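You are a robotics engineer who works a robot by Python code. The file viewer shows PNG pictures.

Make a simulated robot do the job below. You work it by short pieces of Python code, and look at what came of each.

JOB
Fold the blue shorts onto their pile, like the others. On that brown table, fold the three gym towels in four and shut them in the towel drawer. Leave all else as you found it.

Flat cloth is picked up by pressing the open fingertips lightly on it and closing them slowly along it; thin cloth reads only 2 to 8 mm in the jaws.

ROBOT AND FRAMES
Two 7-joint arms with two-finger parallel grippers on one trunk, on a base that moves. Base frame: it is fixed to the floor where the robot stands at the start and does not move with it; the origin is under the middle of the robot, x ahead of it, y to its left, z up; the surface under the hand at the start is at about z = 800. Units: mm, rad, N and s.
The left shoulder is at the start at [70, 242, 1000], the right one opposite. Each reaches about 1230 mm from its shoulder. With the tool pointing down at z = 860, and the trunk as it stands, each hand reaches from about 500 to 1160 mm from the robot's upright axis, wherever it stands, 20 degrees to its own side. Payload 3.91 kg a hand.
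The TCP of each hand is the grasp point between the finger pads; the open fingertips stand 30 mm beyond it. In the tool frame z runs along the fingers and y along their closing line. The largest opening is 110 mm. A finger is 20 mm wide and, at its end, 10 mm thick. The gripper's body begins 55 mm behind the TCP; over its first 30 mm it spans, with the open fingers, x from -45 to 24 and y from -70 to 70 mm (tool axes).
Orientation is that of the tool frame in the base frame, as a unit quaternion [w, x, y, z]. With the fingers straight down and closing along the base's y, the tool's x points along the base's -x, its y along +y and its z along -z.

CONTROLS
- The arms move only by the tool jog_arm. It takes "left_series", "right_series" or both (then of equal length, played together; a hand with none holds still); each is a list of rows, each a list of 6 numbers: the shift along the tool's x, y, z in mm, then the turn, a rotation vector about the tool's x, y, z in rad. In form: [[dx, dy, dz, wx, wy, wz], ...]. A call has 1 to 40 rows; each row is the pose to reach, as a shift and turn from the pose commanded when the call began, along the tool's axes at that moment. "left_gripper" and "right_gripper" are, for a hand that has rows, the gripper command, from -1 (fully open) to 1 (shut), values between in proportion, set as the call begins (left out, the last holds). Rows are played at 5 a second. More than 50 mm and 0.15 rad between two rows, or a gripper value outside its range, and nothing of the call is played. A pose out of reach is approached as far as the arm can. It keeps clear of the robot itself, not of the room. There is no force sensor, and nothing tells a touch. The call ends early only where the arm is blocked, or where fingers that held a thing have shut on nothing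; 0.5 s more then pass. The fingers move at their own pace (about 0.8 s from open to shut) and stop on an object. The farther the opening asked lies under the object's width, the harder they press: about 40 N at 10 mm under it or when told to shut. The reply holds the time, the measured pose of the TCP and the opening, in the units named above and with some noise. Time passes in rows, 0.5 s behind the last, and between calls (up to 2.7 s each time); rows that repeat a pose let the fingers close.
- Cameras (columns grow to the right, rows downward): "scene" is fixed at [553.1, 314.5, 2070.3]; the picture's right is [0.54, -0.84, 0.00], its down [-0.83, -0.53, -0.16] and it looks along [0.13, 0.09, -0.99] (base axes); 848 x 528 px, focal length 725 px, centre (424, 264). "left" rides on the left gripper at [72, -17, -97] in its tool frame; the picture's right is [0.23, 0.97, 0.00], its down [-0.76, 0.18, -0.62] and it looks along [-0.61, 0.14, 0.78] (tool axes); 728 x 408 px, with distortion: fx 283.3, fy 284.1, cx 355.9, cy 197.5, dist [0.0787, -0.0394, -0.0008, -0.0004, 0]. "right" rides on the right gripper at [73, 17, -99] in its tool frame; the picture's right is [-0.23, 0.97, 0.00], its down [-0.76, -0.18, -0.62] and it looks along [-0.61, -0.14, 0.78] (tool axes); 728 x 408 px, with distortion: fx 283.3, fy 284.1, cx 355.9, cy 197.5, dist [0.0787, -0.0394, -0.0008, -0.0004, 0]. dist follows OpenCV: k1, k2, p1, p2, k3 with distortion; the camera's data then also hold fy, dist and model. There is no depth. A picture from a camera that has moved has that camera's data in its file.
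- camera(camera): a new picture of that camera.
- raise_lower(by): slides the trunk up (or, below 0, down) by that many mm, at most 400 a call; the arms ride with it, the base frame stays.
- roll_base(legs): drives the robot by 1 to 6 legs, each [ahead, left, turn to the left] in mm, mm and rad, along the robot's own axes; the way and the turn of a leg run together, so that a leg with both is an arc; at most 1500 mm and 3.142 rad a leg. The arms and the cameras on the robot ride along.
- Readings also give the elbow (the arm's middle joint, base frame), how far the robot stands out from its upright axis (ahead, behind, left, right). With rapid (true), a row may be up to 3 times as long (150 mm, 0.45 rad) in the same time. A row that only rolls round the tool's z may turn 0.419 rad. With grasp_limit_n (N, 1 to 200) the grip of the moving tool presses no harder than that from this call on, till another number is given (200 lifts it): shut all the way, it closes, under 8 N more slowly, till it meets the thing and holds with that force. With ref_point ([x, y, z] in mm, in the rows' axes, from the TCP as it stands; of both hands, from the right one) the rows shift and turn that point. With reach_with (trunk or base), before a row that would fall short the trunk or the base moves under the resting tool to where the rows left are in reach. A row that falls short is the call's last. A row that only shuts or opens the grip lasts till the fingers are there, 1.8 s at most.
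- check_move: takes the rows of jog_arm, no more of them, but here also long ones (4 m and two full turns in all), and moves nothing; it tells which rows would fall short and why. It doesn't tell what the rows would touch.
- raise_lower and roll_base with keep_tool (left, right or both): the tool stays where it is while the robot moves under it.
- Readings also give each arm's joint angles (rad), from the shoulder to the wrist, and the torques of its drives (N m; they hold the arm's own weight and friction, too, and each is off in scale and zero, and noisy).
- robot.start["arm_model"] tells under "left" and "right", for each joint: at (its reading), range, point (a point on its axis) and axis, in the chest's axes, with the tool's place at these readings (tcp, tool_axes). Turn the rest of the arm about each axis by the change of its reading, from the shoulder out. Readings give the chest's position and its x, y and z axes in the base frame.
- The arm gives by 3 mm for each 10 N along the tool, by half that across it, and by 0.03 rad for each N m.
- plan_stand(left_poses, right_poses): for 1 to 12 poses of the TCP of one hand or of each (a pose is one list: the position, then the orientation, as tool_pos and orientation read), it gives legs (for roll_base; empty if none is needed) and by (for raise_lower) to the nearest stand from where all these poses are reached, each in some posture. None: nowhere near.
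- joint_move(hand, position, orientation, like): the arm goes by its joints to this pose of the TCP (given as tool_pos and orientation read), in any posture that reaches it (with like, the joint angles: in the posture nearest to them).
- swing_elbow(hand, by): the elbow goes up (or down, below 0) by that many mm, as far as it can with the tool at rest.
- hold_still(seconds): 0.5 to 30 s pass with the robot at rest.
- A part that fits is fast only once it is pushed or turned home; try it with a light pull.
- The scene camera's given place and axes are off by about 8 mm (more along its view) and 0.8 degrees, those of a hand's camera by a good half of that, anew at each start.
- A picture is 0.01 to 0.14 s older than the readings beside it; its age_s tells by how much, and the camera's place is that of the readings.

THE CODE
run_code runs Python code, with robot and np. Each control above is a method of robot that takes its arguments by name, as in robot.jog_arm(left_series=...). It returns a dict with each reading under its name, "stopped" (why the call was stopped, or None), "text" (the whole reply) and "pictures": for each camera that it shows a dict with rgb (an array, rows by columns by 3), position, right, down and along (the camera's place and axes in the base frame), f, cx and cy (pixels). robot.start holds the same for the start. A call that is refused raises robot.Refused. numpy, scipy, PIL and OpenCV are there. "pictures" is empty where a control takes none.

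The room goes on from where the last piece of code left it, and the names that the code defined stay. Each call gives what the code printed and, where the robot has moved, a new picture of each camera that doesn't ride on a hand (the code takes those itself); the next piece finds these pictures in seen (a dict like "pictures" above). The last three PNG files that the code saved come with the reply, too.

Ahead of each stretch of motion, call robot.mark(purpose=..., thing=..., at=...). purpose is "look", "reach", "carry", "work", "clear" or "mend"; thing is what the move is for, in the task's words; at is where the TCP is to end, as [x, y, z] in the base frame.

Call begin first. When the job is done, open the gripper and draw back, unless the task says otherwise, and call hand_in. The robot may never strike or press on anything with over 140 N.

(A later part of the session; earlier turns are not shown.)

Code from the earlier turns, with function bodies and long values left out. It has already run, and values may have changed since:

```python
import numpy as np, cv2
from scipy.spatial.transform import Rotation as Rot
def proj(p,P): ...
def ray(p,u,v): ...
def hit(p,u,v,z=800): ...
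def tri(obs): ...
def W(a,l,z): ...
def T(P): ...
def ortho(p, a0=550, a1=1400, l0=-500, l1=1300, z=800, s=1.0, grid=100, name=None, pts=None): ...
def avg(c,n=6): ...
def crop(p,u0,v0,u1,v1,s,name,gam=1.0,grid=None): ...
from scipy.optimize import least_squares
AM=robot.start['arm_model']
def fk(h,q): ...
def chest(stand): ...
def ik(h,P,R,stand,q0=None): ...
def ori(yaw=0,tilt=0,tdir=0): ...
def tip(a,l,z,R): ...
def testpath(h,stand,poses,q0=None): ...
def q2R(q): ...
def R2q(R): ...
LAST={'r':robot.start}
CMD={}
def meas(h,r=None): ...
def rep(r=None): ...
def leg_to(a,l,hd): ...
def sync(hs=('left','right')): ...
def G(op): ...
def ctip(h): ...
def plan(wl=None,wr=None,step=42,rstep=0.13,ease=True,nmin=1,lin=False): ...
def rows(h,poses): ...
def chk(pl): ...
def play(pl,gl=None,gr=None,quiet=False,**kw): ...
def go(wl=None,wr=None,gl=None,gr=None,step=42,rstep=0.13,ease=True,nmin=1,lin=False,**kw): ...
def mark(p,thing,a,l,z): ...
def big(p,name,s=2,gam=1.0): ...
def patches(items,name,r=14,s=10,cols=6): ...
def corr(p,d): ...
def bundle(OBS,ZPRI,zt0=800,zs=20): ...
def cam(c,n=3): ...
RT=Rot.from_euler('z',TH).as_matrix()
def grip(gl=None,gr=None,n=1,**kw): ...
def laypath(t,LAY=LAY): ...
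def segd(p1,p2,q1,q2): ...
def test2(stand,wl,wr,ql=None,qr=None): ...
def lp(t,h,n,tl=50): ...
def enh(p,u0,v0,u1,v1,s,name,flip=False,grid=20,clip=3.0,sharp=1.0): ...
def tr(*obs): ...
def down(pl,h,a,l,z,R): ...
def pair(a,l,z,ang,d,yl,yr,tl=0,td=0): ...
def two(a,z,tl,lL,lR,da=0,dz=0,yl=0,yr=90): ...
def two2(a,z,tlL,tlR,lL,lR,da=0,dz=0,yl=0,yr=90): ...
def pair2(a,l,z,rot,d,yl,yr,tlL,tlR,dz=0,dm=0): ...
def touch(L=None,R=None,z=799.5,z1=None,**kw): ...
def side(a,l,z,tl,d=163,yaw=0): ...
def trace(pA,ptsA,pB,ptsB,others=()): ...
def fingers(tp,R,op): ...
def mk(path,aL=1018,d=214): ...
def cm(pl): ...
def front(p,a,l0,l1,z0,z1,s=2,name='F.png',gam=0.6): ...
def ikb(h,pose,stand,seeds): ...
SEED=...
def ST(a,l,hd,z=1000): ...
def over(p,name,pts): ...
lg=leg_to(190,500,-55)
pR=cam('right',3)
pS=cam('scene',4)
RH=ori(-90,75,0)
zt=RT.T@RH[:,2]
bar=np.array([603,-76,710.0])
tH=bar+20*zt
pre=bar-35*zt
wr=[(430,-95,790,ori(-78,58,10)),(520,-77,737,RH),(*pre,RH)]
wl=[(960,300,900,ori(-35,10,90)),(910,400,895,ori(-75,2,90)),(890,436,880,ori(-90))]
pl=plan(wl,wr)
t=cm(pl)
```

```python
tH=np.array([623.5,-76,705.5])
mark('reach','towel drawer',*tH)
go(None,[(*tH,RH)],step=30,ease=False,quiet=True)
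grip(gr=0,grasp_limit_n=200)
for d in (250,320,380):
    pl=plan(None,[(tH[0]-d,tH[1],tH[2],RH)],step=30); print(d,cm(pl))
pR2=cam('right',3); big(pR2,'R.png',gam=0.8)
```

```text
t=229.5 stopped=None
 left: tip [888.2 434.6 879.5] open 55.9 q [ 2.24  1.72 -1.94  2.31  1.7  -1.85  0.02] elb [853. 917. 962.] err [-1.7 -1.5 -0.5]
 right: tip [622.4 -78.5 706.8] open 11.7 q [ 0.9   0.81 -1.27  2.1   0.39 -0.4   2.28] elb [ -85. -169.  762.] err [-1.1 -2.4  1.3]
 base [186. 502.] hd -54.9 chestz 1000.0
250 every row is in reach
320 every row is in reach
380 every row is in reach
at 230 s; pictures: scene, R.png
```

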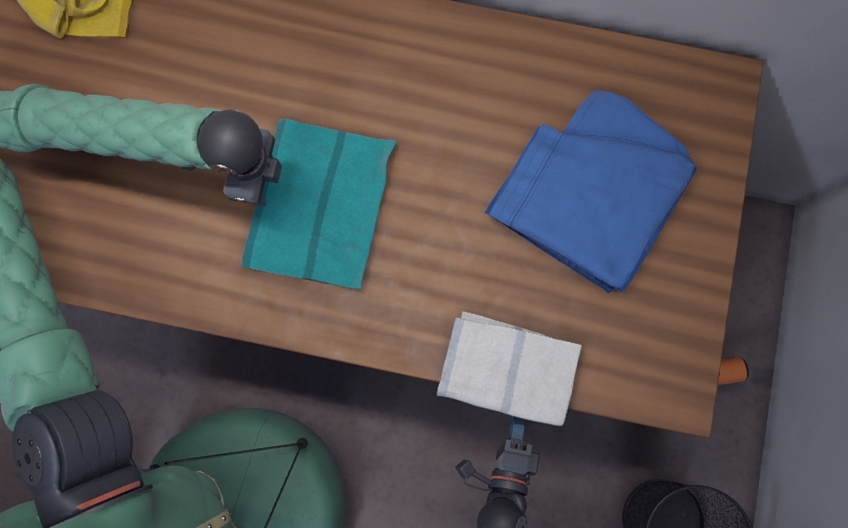

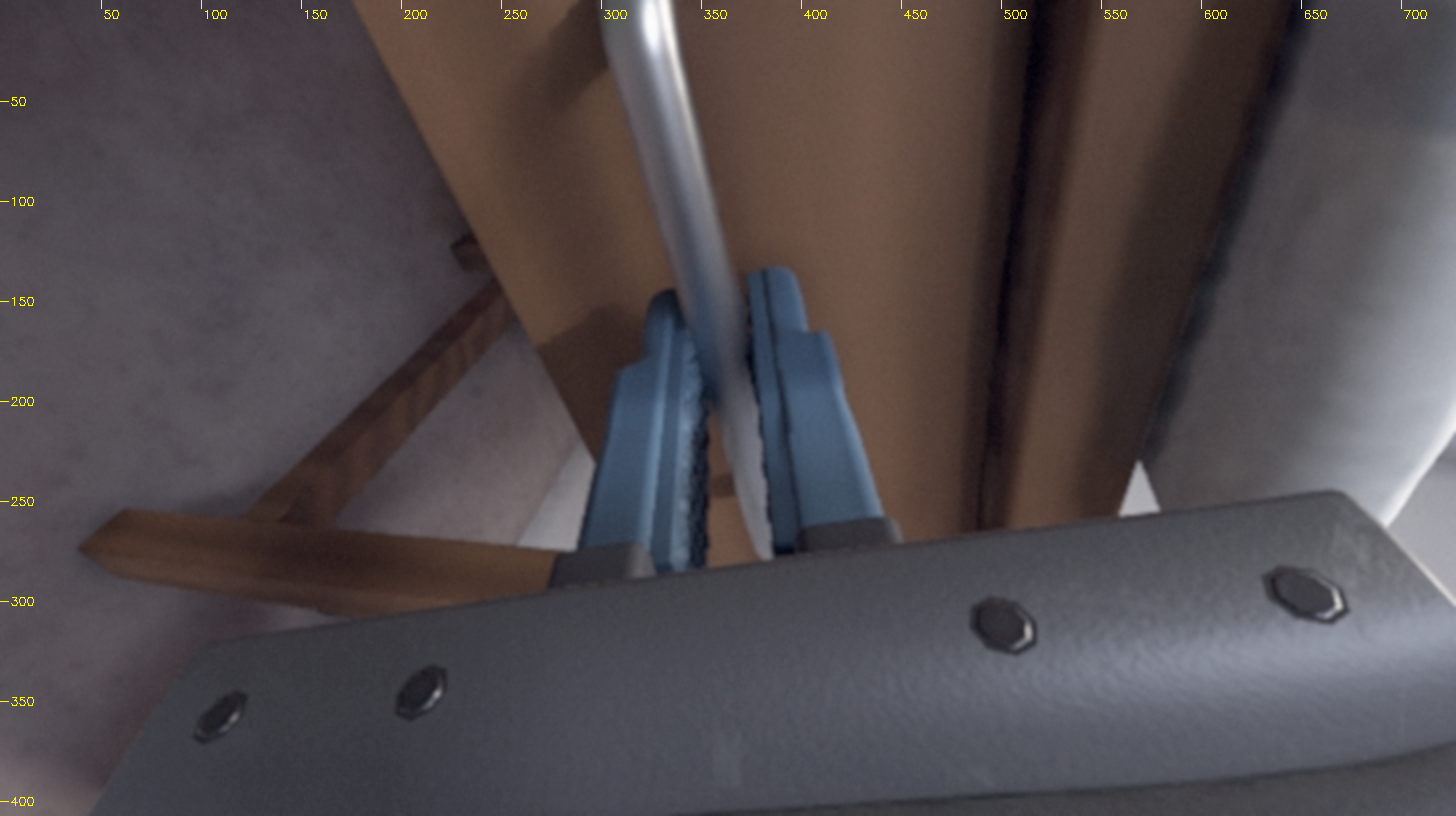

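```python
mark('work','towel drawer',tH[0]-220,-76,706.5)
go(None,[(tH[0]-220,-76,706.5,RH)],step=25)
pS=cam('scene',4); ortho(pS,250,800,-400,250,z=760,s=2,grid=50,name='S.png'); pR2=cam('right',3); big(pR2,'R.png',gam=0.8)
```

```text
t=231.9 stopped=None
 left: tip [888.5 434.6 879.5] open 55.9 q [ 2.24  1.72 -1.95  2.31  1.7  -1.85  0.01] elb [853. 917. 963.] err [-1.5 -1.5 -0.5]
 right: tip [406.5 -78.7 706.9] open 11.7 q [ 0.65  1.25 -1.14  2.35  0.32 -0.16  2.33] elb [-302.  -97.  853.] err [ 3.  -2.7  0.3]
 base [186. 502.] hd -54.9 chestz 1001.3
at 232 s; pictures: scene, S.png, R.png
```

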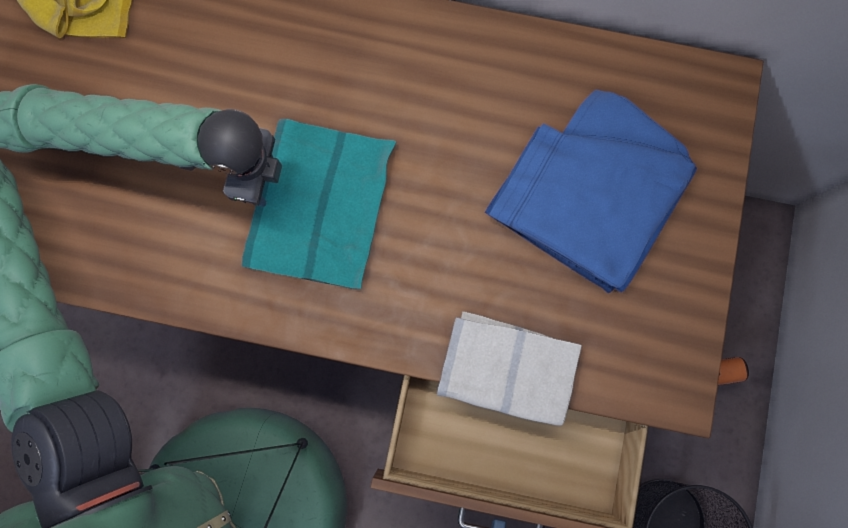

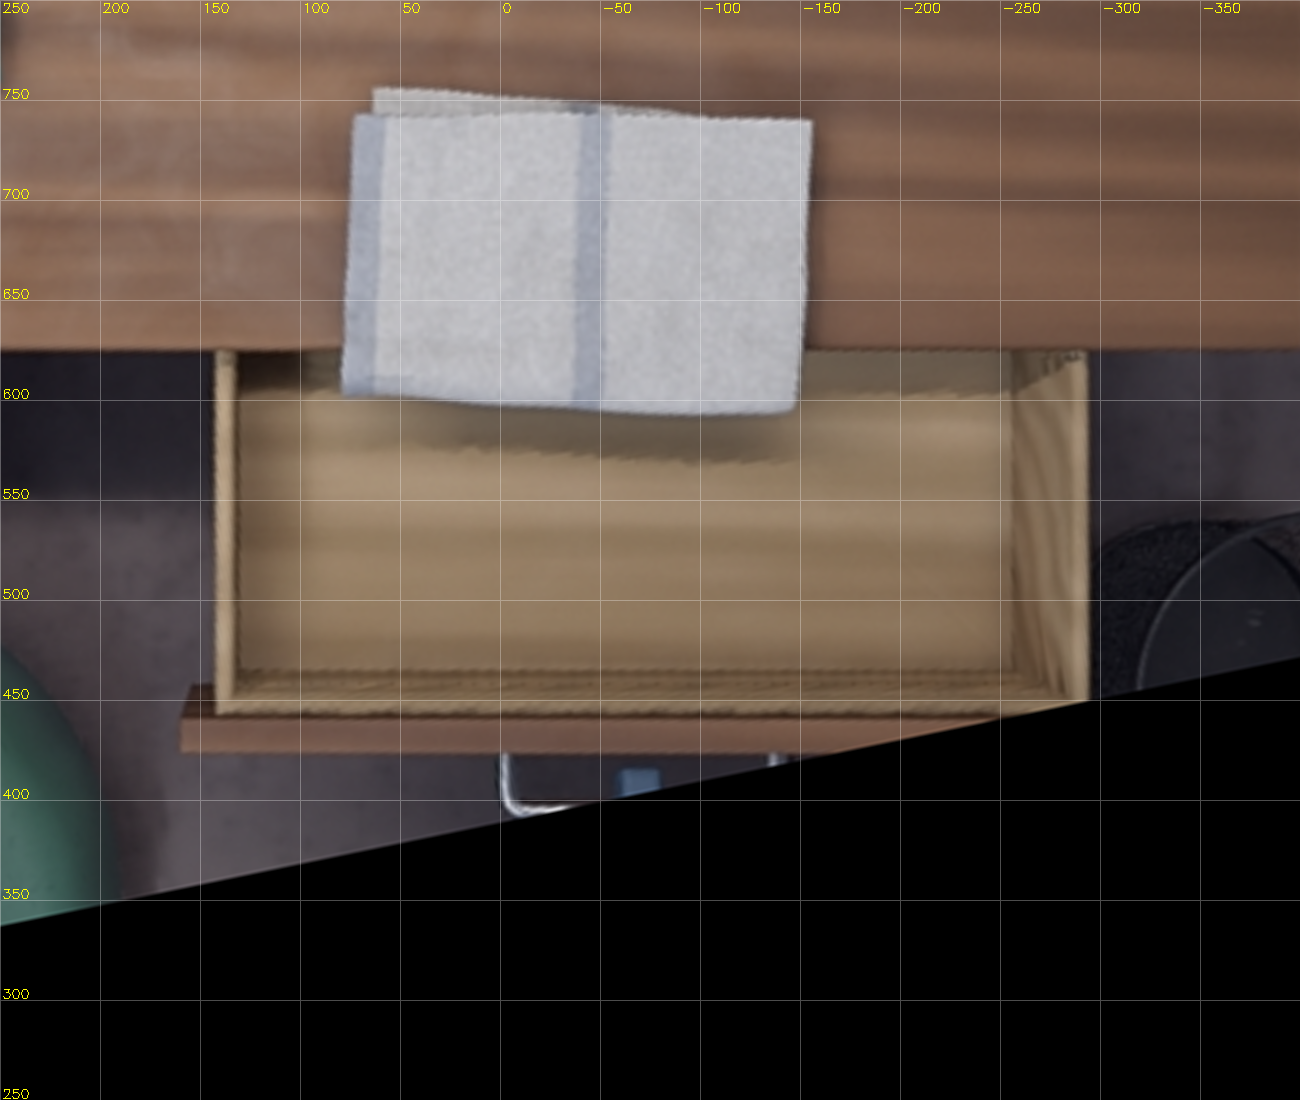

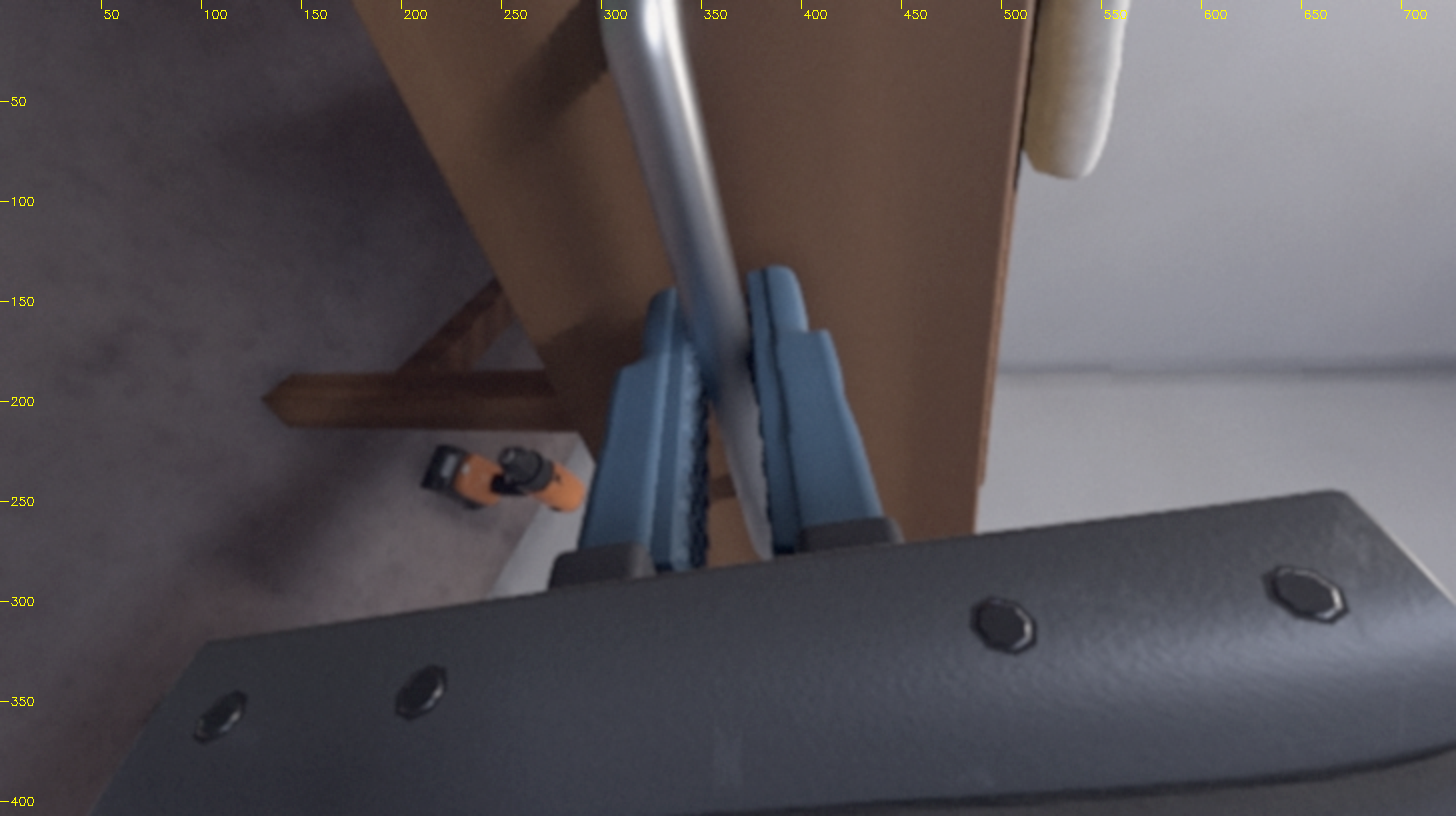

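```python
mark('work','towel drawer',260,-76,706.5)
d=220
for stp in (30,20,20,20,20,20,20):
    d+=stp
    r=go(None,[(tH[0]-d,-76.5,706.5,RH)],step=20,ease=False,quiet=True)
    P,R=meas('right'); e=T(P-CMD['right'][0]); print(d,e.round(1),r['right_opening'],r['stopped'])
    if e[0]>7 or r['stopped']: break
rep()
pS=cam('scene',4); ortho(pS,250,800,-400,250,z=760,s=2,grid=50,name='S.png'); pR2=cam('right',3); big(pR2,'R.png',gam=0.8)
```

```text
250 [ 2.3 -2.4  0.3] 11.7 None
270 [ 2.6 -2.3  0.2] 11.7 None
290 [ 2.5 -2.4  0.2] 11.7 None
310 [ 2.5 -2.5  0.2] 11.7 None
330 [ 2.5 -2.5  0.2] 11.7 None
350 [ 1.3 -2.5  0.3] 11.7 None
370 [ 5.7 -2.4  1.1] 12.0 None
t=237.8 stopped=None
 left: tip [888.6 434.9 879.7] open 55.9 q [ 2.24  1.72 -1.95  2.31  1.7  -1.85  0.02] elb [853. 917. 963.] err [-1.4 -1.2 -0.3]
 right: tip [259.2 -78.9 707.7] open 12.0 q [-1.04  1.49  0.44  2.4   0.37  0.13  2.24] elb [-414.   -2.  958.] err [ 5.7 -2.4  1.1]
 base [187. 502.] hd -54.9 chestz 1001.2
at 238 s; pictures: scene, S.png, R.png
```

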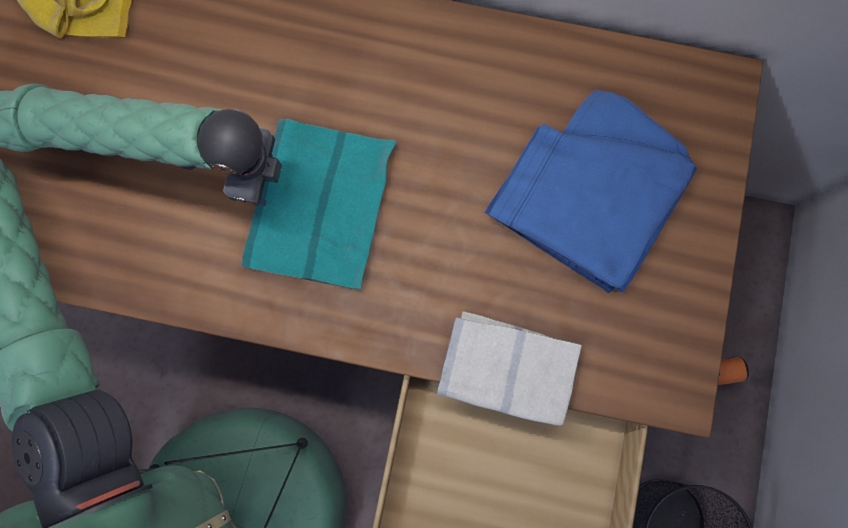

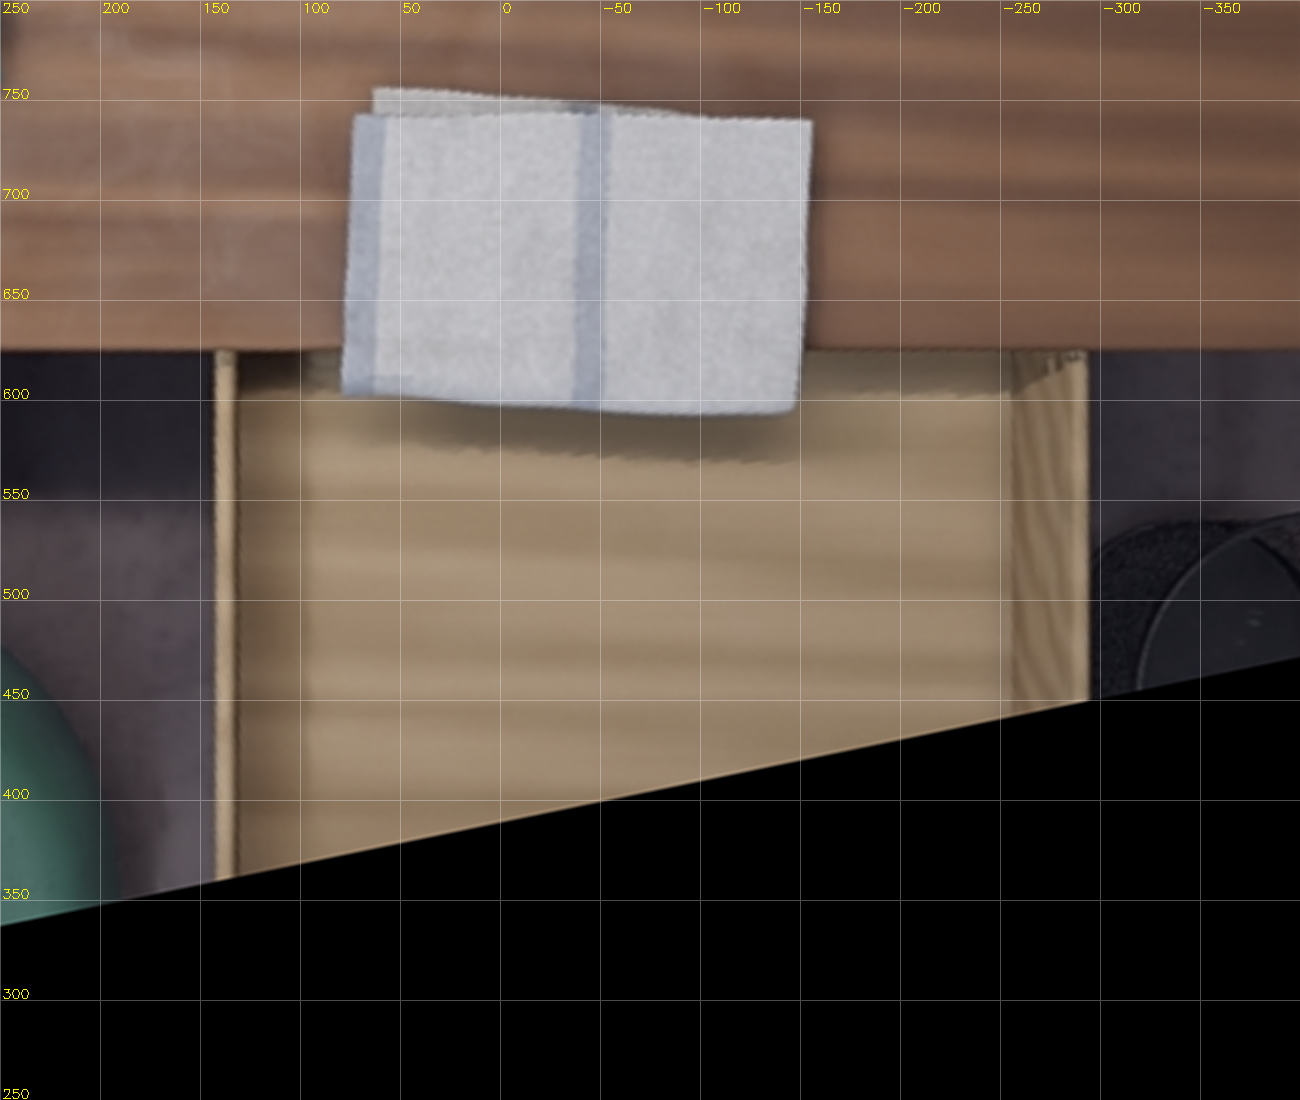

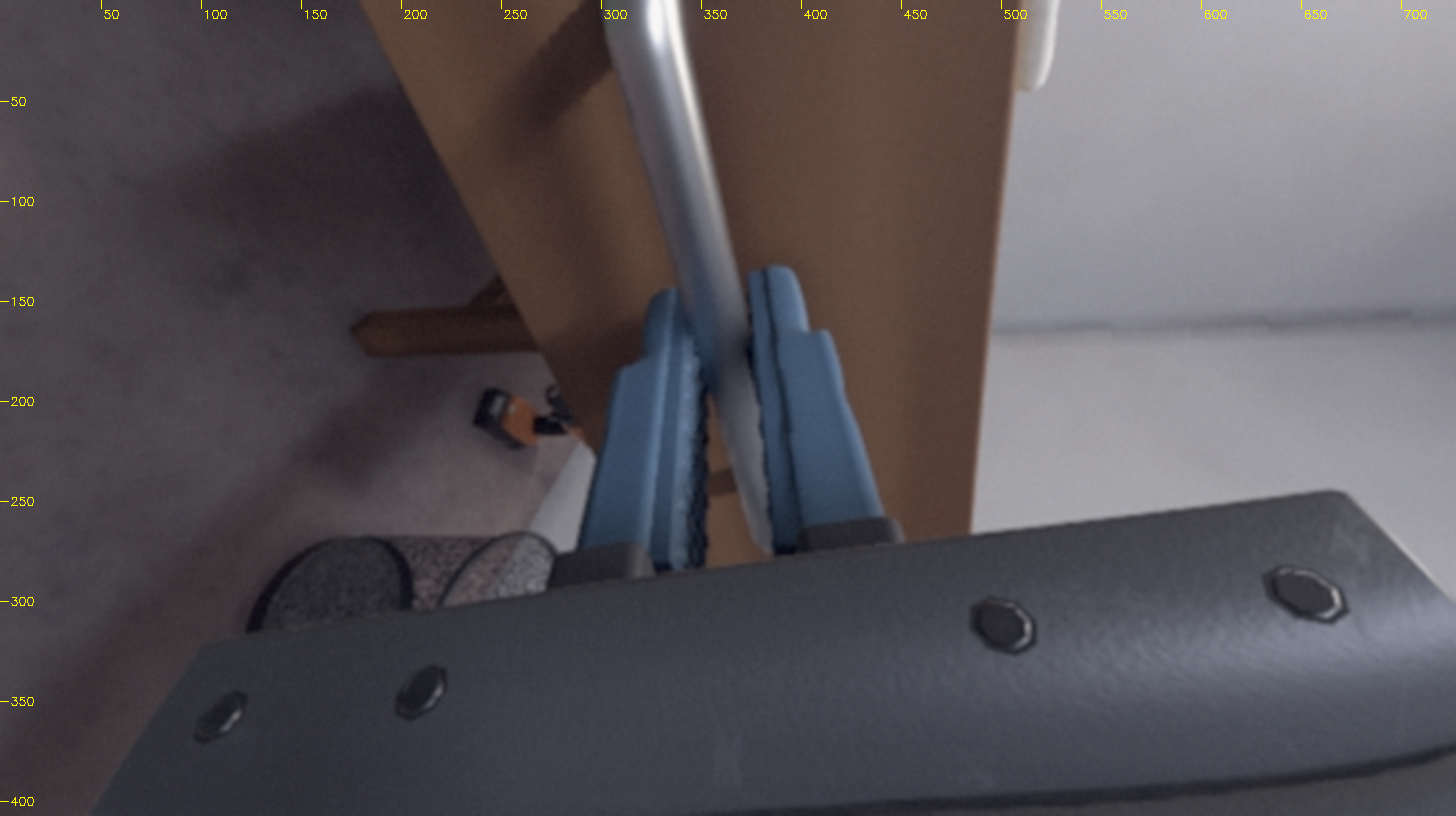

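```python
RW_R=ori(90,55,0); RW_L=ori(-90,55,0)
wr=[(222,-77,716,RH),(215,-80,770,ori(-85,68,0)),(270,-95,840,ori(-60,55,0)),(420,-110,870,ori(20,45,0)),(560,-115,850,RW_R)]
pl=plan(None,wr); print(len(pl['right']),robot.check_move(right_series=rows('right',pl['right'][:40]))['text'])
wr=[(222,-77,716,RH),(215,-80,770,ori(-90,68,0)),(270,-95,840,ori(-90,60,0)),(420,-110,870,ori(-90,55,0)),(560,-115,850,RW_L)]
pl=plan(None,wr); print(len(pl['right']),robot.check_move(right_series=rows('right',pl['right'][:40]))['text'])
for R_ in (RW_R,RW_L):
    q,e=ikb('right',(620,-115,808,R_),ST(186,502,-55),SEED['right']); print(q.round(2),e)
q,e=ikb('left',(620,50,808,RW_L),ST(186,502,-55),SEED['left']); print(q.round(2),e)
print(LAST['r']['text'])
```

```text
28 right hand would fall short: row 2, 3, 4, 5, 6, 7, 8, 9, 10, 11, 12, 13, 14, 15, 16, 17 (row 2: joint 1, 7 at its end (1 is at the shoulder); short by 25.0 mm and 0.052 rad; another posture of the arm reaches the last pose; with reach_with the robot looks for a place from which the rows are in reach)
13 right hand would fall short: row 2, 3, 4, 5, 6, 7, 8, 9, 10, 11 (row 2: joint 1, 7 at its end (1 is at the shoulder); short by 26.0 mm and 0.052 rad; another posture of the arm reaches the last pose; with reach_with the robot looks for a place from which the rows are in reach)
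[ 1.82  0.75 -2.01  2.08  0.9  -0.41 -0.72] 0.001912815161606301
[ 1.21  0.79 -1.29  2.08  1.05 -0.8   1.96] 0.003421308361618224
[ 2.05  0.26 -2.19  2.2   1.35 -1.82  1.22] 0.0008938120424413642
clock: 237.8
left_tool_pos: [685.1, 713.7, 909.7]
left_orientation: [-0.002, 0.572, 0.82, 0.0]
left_opening: 55.9
left_joint angles: [2.243, 1.717, -1.946, 2.311, 1.698, -1.848, 0.016]
left_joint torques: [16.03, -22.86, 16.57, -1.94, 0.23, -0.34, 0.03]
left_elbow: [486.0, 1154.0, 963.0]
right_tool_pos: [243.3, 5.0, 715.4]
right_orientation: [0.349, 0.453, 0.651, 0.499]
right_opening: 12.0
right_joint angles: [-1.038, 1.487, 0.436, 2.402, 0.367, 0.134, 2.243]
right_joint torques: [9.47, 10.88, 10.19, 7.14, 0.2, 1.0, -0.5]
right_elbow: [-388.0, -144.0, 958.0]
right joints allow a turn about the tool's z of: [0.873, -6.283]
trunk travel left (down, up): [-446.0, 494.0]
robot x, y, heading: [2.7, 535.5, -0.608]
stands out: [520.0, 270.0, 870.0, 870.0]
chest position: [12.0, 533.3, 1001.2]
chest axes: [[0.8232, -0.5677, -0.0057], [0.5677, 0.8233, -0.0022], [0.0059, -0.0014, 1.0]]
at 238 s; pictures: scene
```

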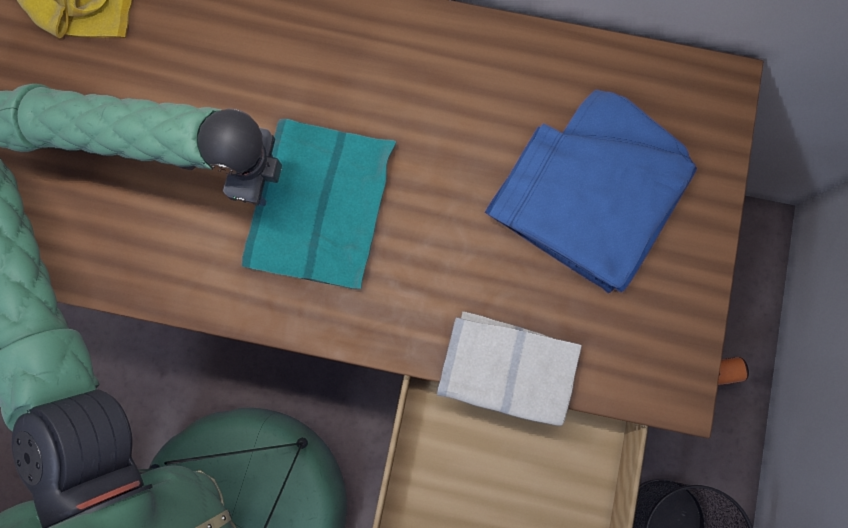

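```python
print(np.round(AM['right']['axis'],2))
def ikfix(h,pose,stand,q0,j,val):
    a,l,z,R=pose; c,Rc=chest(stand); Pl=Rc.T@(tip(a,l,z,R)-c); Rl=Rc.T@R
    m=AM[h]; lo=np.array(m['range'])[:,0]; hi=np.array(m['range'])[:,1]
    def f(q):
        p,Rr,_=fk(h,q); return np.r_[(p-Pl),300*Rot.from_matrix(Rr@Rl.T).as_rotvec(),300*(q[j]-val),0.2*(q-q0)]
    s=least_squares(f,np.clip(q0,lo+1e-3,hi-1e-3),bounds=(lo,hi)); A=fk(h,s.x)[2]
    return s.x,np.linalg.norm(s.fun[:7]),T(c+Rc@A[3])
st=ST(187,502,-54.9,1001)
for pose in [(259,-79,707.7,RH),(222,-77,716,RH)]:
    print(pose[:3]); q=np.array(LAST['r']['right_joint angles'])
    for v in (-1.1,-0.7,-0.3,0.1,0.5,0.9,1.3,1.7,2.1):
        q,e,el=ikfix('right',pose,st,q,0,v); print('  ',q.round(2),round(e,1),el.round(0))
```

```text
[[ 0.   -1.   -0.  ]
 [ 0.29  0.   -0.96]
 [ 0.87 -0.41  0.26]
 [-0.33 -0.09  0.94]
 [ 0.07  0.99  0.12]
 [ 1.   -0.08  0.01]
 [ 0.01  0.01 -1.  ]]
(259, -79, 707.7)
   [-1.1   1.54  0.48  2.39  0.67  0.14  1.97] 0.0 [-406.  -20.  970.]
   [-0.7   1.43  0.13  2.39 -0.32  0.12  2.93] 0.0 [-421.    9.  922.]
   [-0.3   1.61 -0.36  2.39  0.97  0.19  1.68] 0.0 [-395.  -36.  997.]
   [ 0.1   1.59 -0.74  2.39  0.89  0.17  1.76] 0.0 [-399.  -31.  988.]
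   [ 0.5   1.59 -1.14  2.39  0.85  0.16  1.79] 0.0 [-401.  -29.  984.]
   [ 0.9   1.58 -1.54  2.39  0.82  0.16  1.82] 0.0 [-402.  -27.  982.]
   [ 1.3   1.59 -1.93  2.39  0.79  0.15  1.85] 0.0 [-403.  -26.  979.]
   [ 1.7   1.59 -2.33  2.39  0.75  0.15  1.89] 0.0 [-404.  -24.  976.]
   [ 2.03  1.66 -2.57  2.41 -0.34  0.13  3.  ] 32.2 [-422.    4.  958.]
(222, -77, 716)
   [-1.1   1.36  0.55  2.41 -0.41  0.2   3.  ] 0.9 [-448.   53.  928.]
   [-0.73  1.35  0.18  2.37 -0.44  0.2   3.  ] 33.0 [-432.   37.  892.]
   [-0.3   1.82 -0.48  2.41  1.16  0.42  1.52] 0.0 [-368.  -53. 1101.]
   [ 0.1   1.71 -0.81  2.41  0.93  0.3   1.72] 0.0 [-403.  -23. 1052.]
   [ 0.5   1.68 -1.18  2.41  0.77  0.25  1.87] 0.0 [-416.   -7. 1028.]
   [ 0.9   1.67 -1.55  2.41  0.61  0.22  2.02] 0.0 [-424.    3. 1010.]
   [ 1.3   1.68 -1.93  2.41  0.41  0.2   2.21] 0.0 [-431.   14.  993.]
   [ 1.7   1.71 -2.3   2.41  0.09  0.19  2.52] 0.0 [-439.   30.  968.]
   [ 2.04  1.79 -2.57  2.4  -0.4   0.23  3.  ] 22.5 [-449.   56.  928.]
at 238 s; pictures: none, as the robot has not moved
```

```python
def cmr(wr,step=42):
    pl=plan(None,wr,step=step); return len(pl['right']),robot.check_move(right_series=rows('right',pl['right'][:40]))['text'][:170]
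V={'up first':[(255,-77,722,ori(-90,68,0)),(225,-77,738,ori(-90,62,0)),(222,-80,790,ori(-90,58,0))],
'right':[(250,-100,716,ori(-90,72,0)),(222,-115,730,ori(-90,66,0)),(222,-115,790,ori(-90,60,0))],
'left':[(250,-60,716,ori(-90,72,0)),(222,-50,730,ori(-90,66,0)),(222,-50,790,ori(-90,60,0))],
'yaw+':[(250,-77,716,ori(-80,72,10)),(225,-77,730,ori(-70,66,20)),(222,-80,790,ori(-70,60,20))],
'yaw-':[(250,-77,716,ori(-100,72,-10)),(225,-77,730,ori(-110,66,-20)),(222,-80,790,ori(-110,60,-20))]}
for k,v in V.items(): print(k,cmr(v),cmr(v,15))
```

```text
up first (5, 'right hand would fall short: row 2, 3, 4, 5 (row 2: joint 1, 7 at its end (1 is at the shoulder); short by 16.0 mm and 0.087 rad; another posture of the arm reaches the l') (9, 'right hand would fall short: row 2, 3, 4, 5, 6, 7, 8, 9 (row 2: joint 1 at its end (1 is at the shoulder); short by 11.0 mm and 0.07 rad; another posture of the arm reach')
right (5, 'right hand would fall short: row 2, 3, 4, 5 (row 2: joint 1, 7 at its end (1 is at the shoulder); short by 19.0 mm and 0.052 rad; another posture of the arm reaches the l') (10, 'right hand would fall short: row 3, 4, 5, 6, 7, 8, 9, 10 (row 3: joint 1, 7 at its end (1 is at the shoulder); short by 7.0 mm and 0.017 rad; another posture of the arm r')
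left (4, 'right hand would fall short: row 2, 3, 4 (row 2: joint 1, 7 at its end (1 is at the shoulder); short by 36.0 mm and 0.122 rad; the last pose is in reach with the trunk mo') (9, 'right hand would fall short: row 2, 3, 4, 5, 6, 7, 8, 9 (row 2: joint 1, 7 at its end (1 is at the shoulder); short by 3.0 mm and 0.017 rad; the last pose is in reach wit')
yaw+ (6, 'right hand would fall short: row 3, 4, 5, 6 (row 3: joint 1, 7 at its end (1 is at the shoulder); short by 13.0 mm and 0.087 rad; another posture of the arm reaches the l') (9, 'right hand would fall short: row 3, 4, 5, 6, 7, 8, 9 (row 3: joint 1, 7 at its end (1 is at the shoulder); short by 12.0 mm and 0.087 rad; another posture of the arm reac')
yaw- (6, 'right hand would fall short: row 3, 4, 5, 6 (row 3: joint 4 at its end (1 is at the shoulder); short by 7.0 mm and 0.052 rad; the last pose is in reach with the trunk mov') (9, 'right hand would fall short: row 3, 4, 5, 6, 7, 8, 9 (row 3: joint 4 at its end (1 is at the shoulder); short by 7.0 mm and 0.035 rad; the last pose is in reach with the ')
at 238 s; pictures: scene
```

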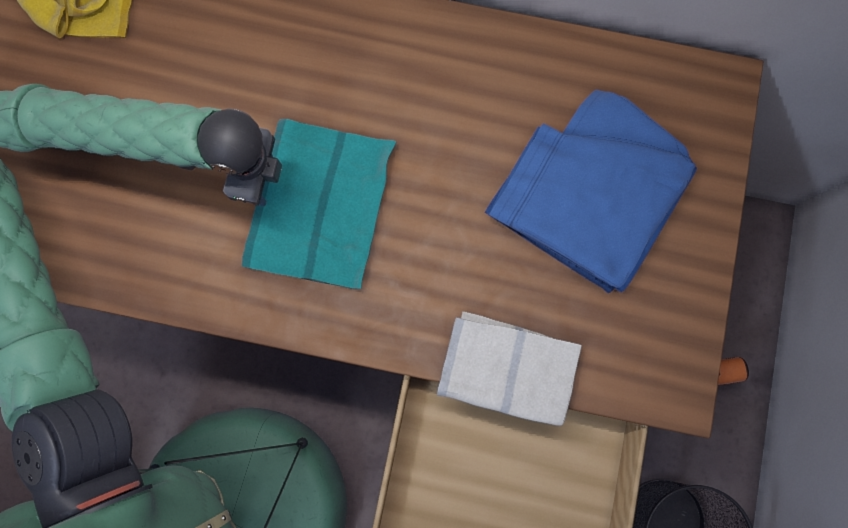

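```python
mark('clear','towel drawer',222,-77,790)
play({'right':[(tip(258,-77,707.5,RH),RH)]},gr=46,quiet=True)
LAST['r']=robot.swing_elbow(hand='right',by=60); print(LAST['r']['stopped']); rep()
V['back']=[(224,-77,716,RH),(217,-80,770,ori(-90,68,0)),(270,-95,840,ori(-90,60,0))]
V['full']=[(224,-77,716,RH),(217,-80,770,ori(-85,68,0)),(270,-95,840,ori(-60,55,0)),(420,-110,870,ori(20,45,0)),(560,-115,850,RW_R)]
for k,v in V.items(): print(k,cmr(v))
```

```text
None
t=239.8 stopped=None
 left: tip [888.  434.  879.8] open 55.9 q [ 2.24  1.72 -1.95  2.31  1.7  -1.84  0.01] elb [854. 916. 963.] err [-2.  -2.  -0.2]
 right: tip [257.  -78.5 706.5] open 46.0 q [-1.11  1.5   0.5   2.4   0.45  0.14  2.16] elb [-412.   -6.  962.] err [-1.  -1.4 -1.1]
 base [186. 502.] hd -54.9 chestz 1000.4
up first (5, 'right hand would fall short: row 2, 3, 4, 5 (row 2: joint 1 at its end (1 is at the shoulder); short by 18.0 mm and 0.105 rad; another posture of the arm reaches the last')
right (5, 'right hand would fall short: row 2, 3, 4, 5 (row 2: joint 1, 7 at its end (1 is at the shoulder); short by 20.0 mm and 0.052 rad; another posture of the arm reaches the l')
left (4, 'right hand would fall short: row 2, 3, 4 (row 2: joint 1, 7 at its end (1 is at the shoulder); short by 36.0 mm and 0.122 rad; the last pose is in reach with the trunk mo')
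yaw+ (6, 'right hand would fall short: row 3, 4, 5, 6 (row 3: joint 1, 7 at its end (1 is at the shoulder); short by 13.0 mm and 0.087 rad; another posture of the arm reaches the l')
yaw- (6, 'right hand would fall short: row 3, 4, 5, 6 (row 3: joint 4 at its end (1 is at the shoulder); short by 8.0 mm and 0.052 rad; the last pose is in reach with the trunk mov')
back (6, 'right hand would fall short: row 2, 3, 4, 5, 6 (row 2: joint 1, 7 at its end (1 is at the shoulder); short by 20.0 mm and 0.035 rad; another posture of the arm reaches th')
full (28, 'right hand would fall short: row 2, 3, 4, 5, 6, 7, 8, 9, 10, 11, 12, 13, 14, 15, 16, 17, 18 (row 2: joint 1, 7 at its end (1 is at the shoulder); short by 22.0 mm and 0.0')
at 240 s; pictures: scene
```

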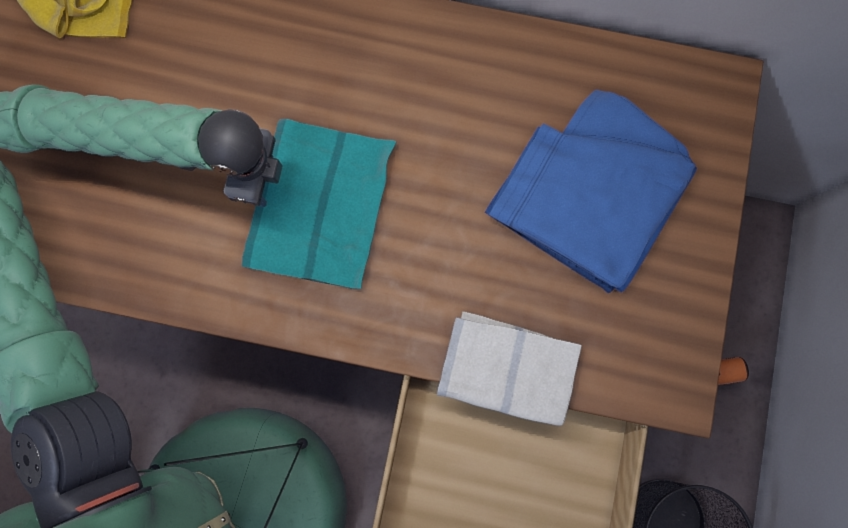

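```python
s=45
V2={'a':[(258,-78,765,ori(-90,72,0)),(300,-85,830,ori(-90,66,0)),(420+s,-110,870,ori(-90,55,0)),(560+s,-115,850,RW_L)],
'b':[(262,-78,765,RH),(310,-85,830,ori(-90,70,0)),(420+s,-110,870,ori(-10,50,0)),(560+s,-115,850,RW_R)],
'c':[(258,-100,765,RH),(300,-130,830,ori(-90,70,0)),(420+s,-120,870,ori(-10,50,0)),(560+s,-115,850,RW_R)],
'd':[(258,-78,790,RH),(330,-85,820,RH),(420+s,-110,860,ori(-30,60,0)),(560+s,-115,850,RW_R)]}
for k,v in V2.items(): print(k,cmr(v))
for stand in [(141,502,-55,1000),(120,490,-55,1000)]:
    PRn=[(620,-115,808,RW_R),(890,272,803,ori(90)),(512,-70,678,ori(90,28,0)),(325,-70,800,ori(90)),(450,-70,678,ori(90,25,180))]
    PLn=[(620,50,808,RW_L),(890,436,803,ori(-90)),(512,95,678,ori(-90,28,0)),(325,95,800,ori(-90)),(450,95,678,ori(-90,25,180))]
    for h,PP in (('right',PRn),('left',PLn)):
        for p_ in PP:
            q,e=ikb(h,p_,ST(*stand),SEED[h]); print(stand[:2],h,p_[:3],round(e),q.round(2))
```

```text
a (12, 'right hand would fall short: row 2, 3, 4, 5, 6, 7 (row 2: joint 1, 7 at its end (1 is at the shoulder); short by 32.0 mm and 0.035 rad; another posture of the arm reaches')
b (29, 'right hand would fall short: row 2, 3, 4, 5, 6, 7, 8, 9 (row 2: joint 1, 7 at its end (1 is at the shoulder); short by 12.0 mm and 0.017 rad; another posture of the arm r')
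c (30, 'right hand would fall short: row 2, 3, 4, 5, 6, 7, 8, 9 (row 2: joint 1, 7 at its end (1 is at the shoulder); short by 7.0 mm and 0.0 rad; another posture of the arm reac')
d (30, 'right hand would fall short: row 2, 3, 4 (row 2: joint 1, 7 at its end (1 is at the shoulder); short by 12.0 mm and 0.017 rad; another posture of the arm reaches the last')
(141, 502) right (620, -115, 808) 0 [ 1.81  0.66 -2.01  2.    0.91 -0.4  -0.69]
(141, 502) right (890, 272, 803) 18 [ 1.6  -0.32 -1.57  1.23  1.6  -1.54 -0.98]
(141, 502) right (512, -70, 678) 0 [ 1.7   0.69 -2.    2.1   1.2  -0.8  -0.98]
(141, 502) right (325, -70, 800) 0 [ 1.8   0.91 -1.8   2.27  1.66 -1.45 -1.2 ]
(141, 502) right (450, -70, 678) 0 [ 1.64  0.47 -1.91  1.85  1.73 -1.67 -1.18]
(141, 502) left (620, 50, 808) 0 [ 2.06  0.33 -2.23  2.2   1.29 -1.79  1.15]
(141, 502) left (890, 436, 803) 0 [ 1.78  1.72 -1.73  2.21  1.59 -1.64 -0.11]
(141, 502) left (512, 95, 678) 0 [ 1.8   0.4  -2.1   2.28  1.3  -1.56  1.27]
(141, 502) left (325, 95, 800) 0 [ 1.83  0.34 -1.76  2.31  1.7  -1.33  1.32]
(141, 502) left (450, 95, 678) 0 [ 1.55  0.74 -1.83  2.22  1.71 -1.04  0.77]
(120, 490) right (620, -115, 808) 0 [ 1.8   0.62 -1.99  1.98  0.88 -0.42 -0.66]
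(120, 490) right (890, 272, 803) 39 [ 1.6  -0.32 -1.57  1.23  1.6  -1.51 -0.98]
(120, 490) right (512, -70, 678) 0 [ 1.61  0.67 -1.89  2.08  1.18 -0.88 -0.98]
(120, 490) right (325, -70, 800) 0 [ 1.8   0.86 -1.79  2.25  1.66 -1.45 -1.16]
(120, 490) right (450, -70, 678) 0 [ 1.64  0.43 -1.9   1.82  1.74 -1.67 -1.16]
(120, 490) left (620, 50, 808) 0 [ 2.06  0.38 -2.25  2.22  1.25 -1.79  1.13]
(120, 490) left (890, 436, 803) 0 [ 1.78  1.74 -1.72  2.18  1.58 -1.64 -0.17]
(120, 490) left (512, 95, 678) 0 [ 1.81  0.45 -2.12  2.3   1.27 -1.56  1.25]
(120, 490) left (325, 95, 800) 0 [ 1.84  0.39 -1.77  2.34  1.69 -1.33  1.3 ]
(120, 490) left (450, 95, 678) 0 [ 1.55  0.79 -1.84  2.23  1.72 -1.04  0.73]
at 240 s; pictures: scene
```

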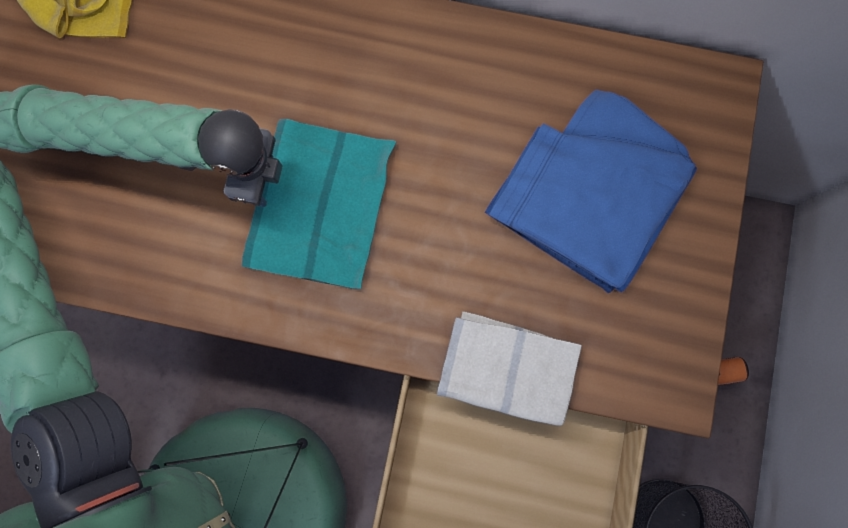

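```python
st=ST(186,502,-54.9,1000.4); c,Rc=chest(st); qa=np.array(LAST['r']['right_joint angles'])
def tipq(q):
    p,Rr,A=fk('right',q); return T(c+Rc@(p+30*Rr[:,2])),T(c+Rc@A[3])
print(tipq(qa))
for pose in [(222,-77,716,RH),(205,-77,720,RH),(200,-90,740,RH)]:
  for v in (0.5,1.0,1.5):
    qb,e,el=ikfix('right',pose,st,np.array([v,1.68,-0.65-v,2.41,0.5,0.2,2.1]),0,v)
    print(pose[:3],qb.round(2),round(e,1)); print('   ',[tipq(qa+(qb-qa)*t)[0].round(0).tolist() for t in np.linspace(0,1,9)])
```

```text
(array([250.20287947, -77.40505923, 711.15252326]), array([-418.76856685,   -2.82930543,  959.21166683]))
(222, -77, 716) [ 0.5   1.68 -1.18  2.41  0.77  0.25  1.87] 0.0
    [[250.0, -77.0, 711.0], [259.0, -69.0, 711.0], [265.0, -62.0, 712.0], [266.0, -59.0, 712.0], [263.0, -58.0, 712.0], [257.0, -60.0, 713.0], [247.0, -65.0, 714.0], [235.0, -70.0, 715.0], [222.0, -77.0, 716.0]]
(222, -77, 716) [ 1.    1.67 -1.65  2.41  0.57  0.22  2.06] 0.0
    [[250.0, -77.0, 711.0], [261.0, -69.0, 712.0], [267.0, -63.0, 712.0], [268.0, -60.0, 713.0], [264.0, -60.0, 713.0], [255.0, -63.0, 714.0], [245.0, -68.0, 715.0], [233.0, -73.0, 715.0], [222.0, -77.0, 716.0]]
(222, -77, 716) [ 1.5   1.69 -2.12  2.41  0.28  0.19  2.34] 0.0
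    [[250.0, -77.0, 711.0], [263.0, -68.0, 712.0], [269.0, -62.0, 713.0], [268.0, -61.0, 714.0], [261.0, -64.0, 715.0], [249.0, -69.0, 716.0], [237.0, -74.0, 716.0], [227.0, -77.0, 717.0], [222.0, -77.0, 716.0]]
(205, -77, 720) [ 0.5   1.72 -1.19  2.41  0.74  0.29  1.9 ] 0.0
    [[250.0, -77.0, 711.0], [260.0, -67.0, 711.0], [265.0, -59.0, 712.0], [265.0, -55.0, 712.0], [260.0, -55.0, 713.0], [251.0, -57.0, 714.0], [238.0, -63.0, 716.0], [222.0, -70.0, 718.0], [205.0, -77.0, 720.0]]
(205, -77, 720) [ 1.    1.71 -1.65  2.41  0.49  0.25  2.14] 0.0
    [[250.0, -77.0, 711.0], [261.0, -67.0, 712.0], [267.0, -60.0, 713.0], [266.0, -58.0, 714.0], [259.0, -59.0, 715.0], [248.0, -63.0, 716.0], [234.0, -68.0, 718.0], [218.0, -74.0, 719.0], [205.0, -77.0, 720.0]]
(205, -77, 720) [ 1.5   1.74 -2.11  2.41  0.12  0.22  2.49] 0.0
    [[250.0, -77.0, 711.0], [263.0, -67.0, 713.0], [268.0, -61.0, 715.0], [265.0, -60.0, 716.0], [254.0, -64.0, 718.0], [239.0, -71.0, 720.0], [223.0, -77.0, 721.0], [210.0, -79.0, 721.0], [205.0, -77.0, 720.0]]
(200, -90, 740) [ 0.5   1.75 -1.15  2.41  0.66  0.31  2.03] 0.0
    [[250.0, -77.0, 711.0], [261.0, -68.0, 714.0], [267.0, -61.0, 717.0], [267.0, -59.0, 719.0], [262.0, -60.0, 722.0], [252.0, -65.0, 726.0], [237.0, -72.0, 730.0], [220.0, -81.0, 735.0], [200.0, -90.0, 740.0]]
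(200, -90, 740) [ 1.    1.74 -1.6   2.41  0.35  0.26  2.32] 0.0
    [[250.0, -77.0, 711.0], [263.0, -68.0, 715.0], [269.0, -63.0, 718.0], [268.0, -62.0, 722.0], [260.0, -65.0, 725.0], [248.0, -71.0, 729.0], [232.0, -78.0, 733.0], [215.0, -85.0, 737.0], [200.0, -90.0, 740.0]]
(200, -90, 740) [ 1.5   1.76 -2.05  2.41 -0.05  0.25  2.71] 0.0
    [[250.0, -77.0, 711.0], [265.0, -68.0, 716.0], [270.0, -64.0, 721.0], [266.0, -65.0, 726.0], [255.0, -71.0, 730.0], [238.0, -79.0, 734.0], [220.0, -87.0, 738.0], [206.0, -91.0, 740.0], [200.0, -90.0, 740.0]]
at 240 s; pictures: none, as the robot has not moved
```

```python
off=np.array([45,0,-120])
def sh(w): return [(x[0]+off[0],x[1]+off[1],x[2]+off[2],x[3]) for x in w]
w1=[(290,-82,838,ori(-88,70,0)),(400,-100,862,ori(-50,52,0)),(490,-112,868,ori(30,48,0)),(560,-115,850,RW_R)]
print(cmr(sh(w1)))
for stand in [(141,502,-55,1120),(141,502,-48,1120)]:
    for h,PP in (('right',PRn),('left',PLn)):
        for p_ in PP:
            q,e=ikb(h,p_,ST(*stand),SEED[h]); print(stand[2],h,p_[:3],round(e),q.round(2))
```

```text
(28, 'every row is in reach')
-55 right (620, -115, 808) 0 [ 1.6   0.65 -1.99  1.94  0.61 -0.38 -0.57]
-55 right (890, 272, 803) 19 [ 1.38 -0.32 -1.57  1.22  1.39 -1.54 -0.99]
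-55 right (512, -70, 678) 0 [ 1.63  0.61 -2.17  2.01  0.99 -0.64 -0.84]
-55 right (325, -70, 800) 0 [ 1.74  0.87 -2.    2.25  1.47 -1.27 -1.16]
-55 right (450, -70, 678) 0 [ 1.55  0.42 -2.02  1.77  1.63 -1.53 -1.19]
-55 left (620, 50, 808) 0 [ 1.89  0.27 -2.33  2.13  1.16 -1.75  1.26]
-55 left (890, 436, 803) 0 [ 1.65  1.7  -1.87  2.19  1.44 -1.4  -0.11]
-55 left (512, 95, 678) 0 [ 1.62  0.36 -2.19  2.18  1.1  -1.53  1.31]
-55 left (325, 95, 800) 0 [ 1.66  0.31 -1.89  2.29  1.45 -1.29  1.37]
-55 left (450, 95, 678) 0 [ 1.42  0.7  -1.93  2.13  1.56 -0.93  0.74]
-48 right (620, -115, 808) 0 [ 1.59  0.82 -1.98  2.01  0.56 -0.42 -0.54]
-48 right (890, 272, 803) 0 [ 1.56 -0.24 -1.76  1.24  1.63 -1.39 -0.94]
-48 right (512, -70, 678) 0 [ 1.63  0.77 -2.19  2.08  0.92 -0.67 -0.78]
-48 right (325, -70, 800) 0 [ 1.76  1.04 -2.03  2.31  1.44 -1.3  -1.14]
-48 right (450, -70, 678) 0 [ 1.56  0.56 -2.05  1.84  1.62 -1.51 -1.15]
-48 left (620, 50, 808) 0 [ 1.89  0.14 -2.29  2.07  1.16 -1.72  1.21]
-48 left (890, 436, 803) 0 [ 1.71  1.51 -1.93  2.15  1.46 -1.38 -0.09]
-48 left (512, 95, 678) 0 [ 1.6   0.25 -2.14  2.12  1.11 -1.53  1.25]
-48 left (325, 95, 800) 0 [ 1.66  0.19 -1.87  2.23  1.47 -1.29  1.3 ]
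-48 left (450, 95, 678) 0 [ 1.41  0.56 -1.91  2.07  1.59 -0.96  0.69]
at 240 s; pictures: scene
```

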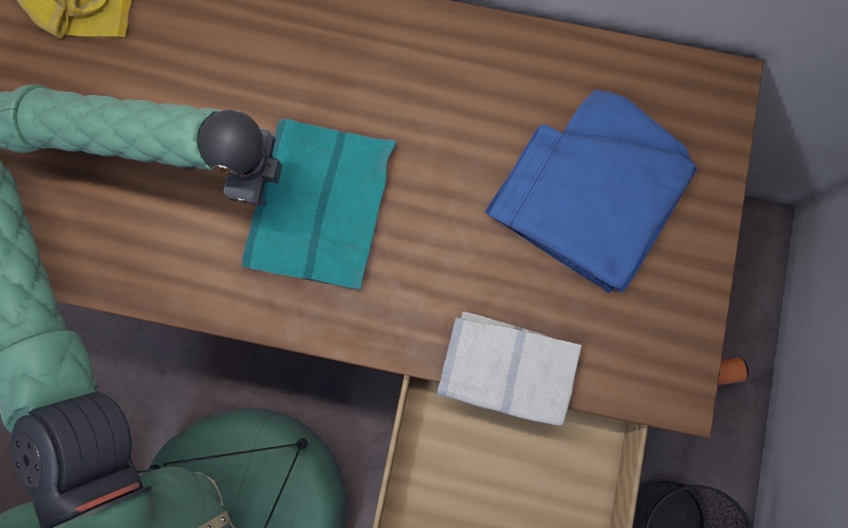

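```python
mark('clear','towel drawer',212,-78,826)
LAST['r']=robot.roll_base(legs=[leg_to(139,502,-54.9)]); sync(); rep()
tp=ctip('right')
if tp[0]<218 and not LAST['r']['stopped']:
    LAST['r']=robot.raise_lower(by=120); sync(); rep()
    pR2=cam('right',3); big(pR2,'R.png',gam=0.8)
```

```text
t=241.3 stopped=None
 left: tip [841.3 434.7 879.8] open 55.9 q [ 2.24  1.72 -1.95  2.31  1.7  -1.84  0.01] elb [806. 917. 963.] err [0. 0. 0.]
 right: tip [210.6 -78.5 706.4] open 46.0 q [-1.1   1.5   0.5   2.4   0.45  0.14  2.16] elb [-459.   -6.  962.] err [0. 0. 0.]
 base [145. 498.] hd -54.8 chestz 1000.4
t=243.3 stopped=None
 left: tip [841.2 435.2 999. ] open 55.9 q [ 2.25  1.72 -1.96  2.31  1.7  -1.84  0.01] elb [ 807.  918. 1082.] err [0. 0. 0.]
 right: tip [211.  -79.  825.7] open 46.0 q [-1.08  1.5   0.47  2.4   0.44  0.14  2.17] elb [-459.   -6. 1081.] err [0. 0. 0.]
 base [145. 498.] hd -54.8 chestz 1120.9
at 243 s; pictures: scene, R.png
```

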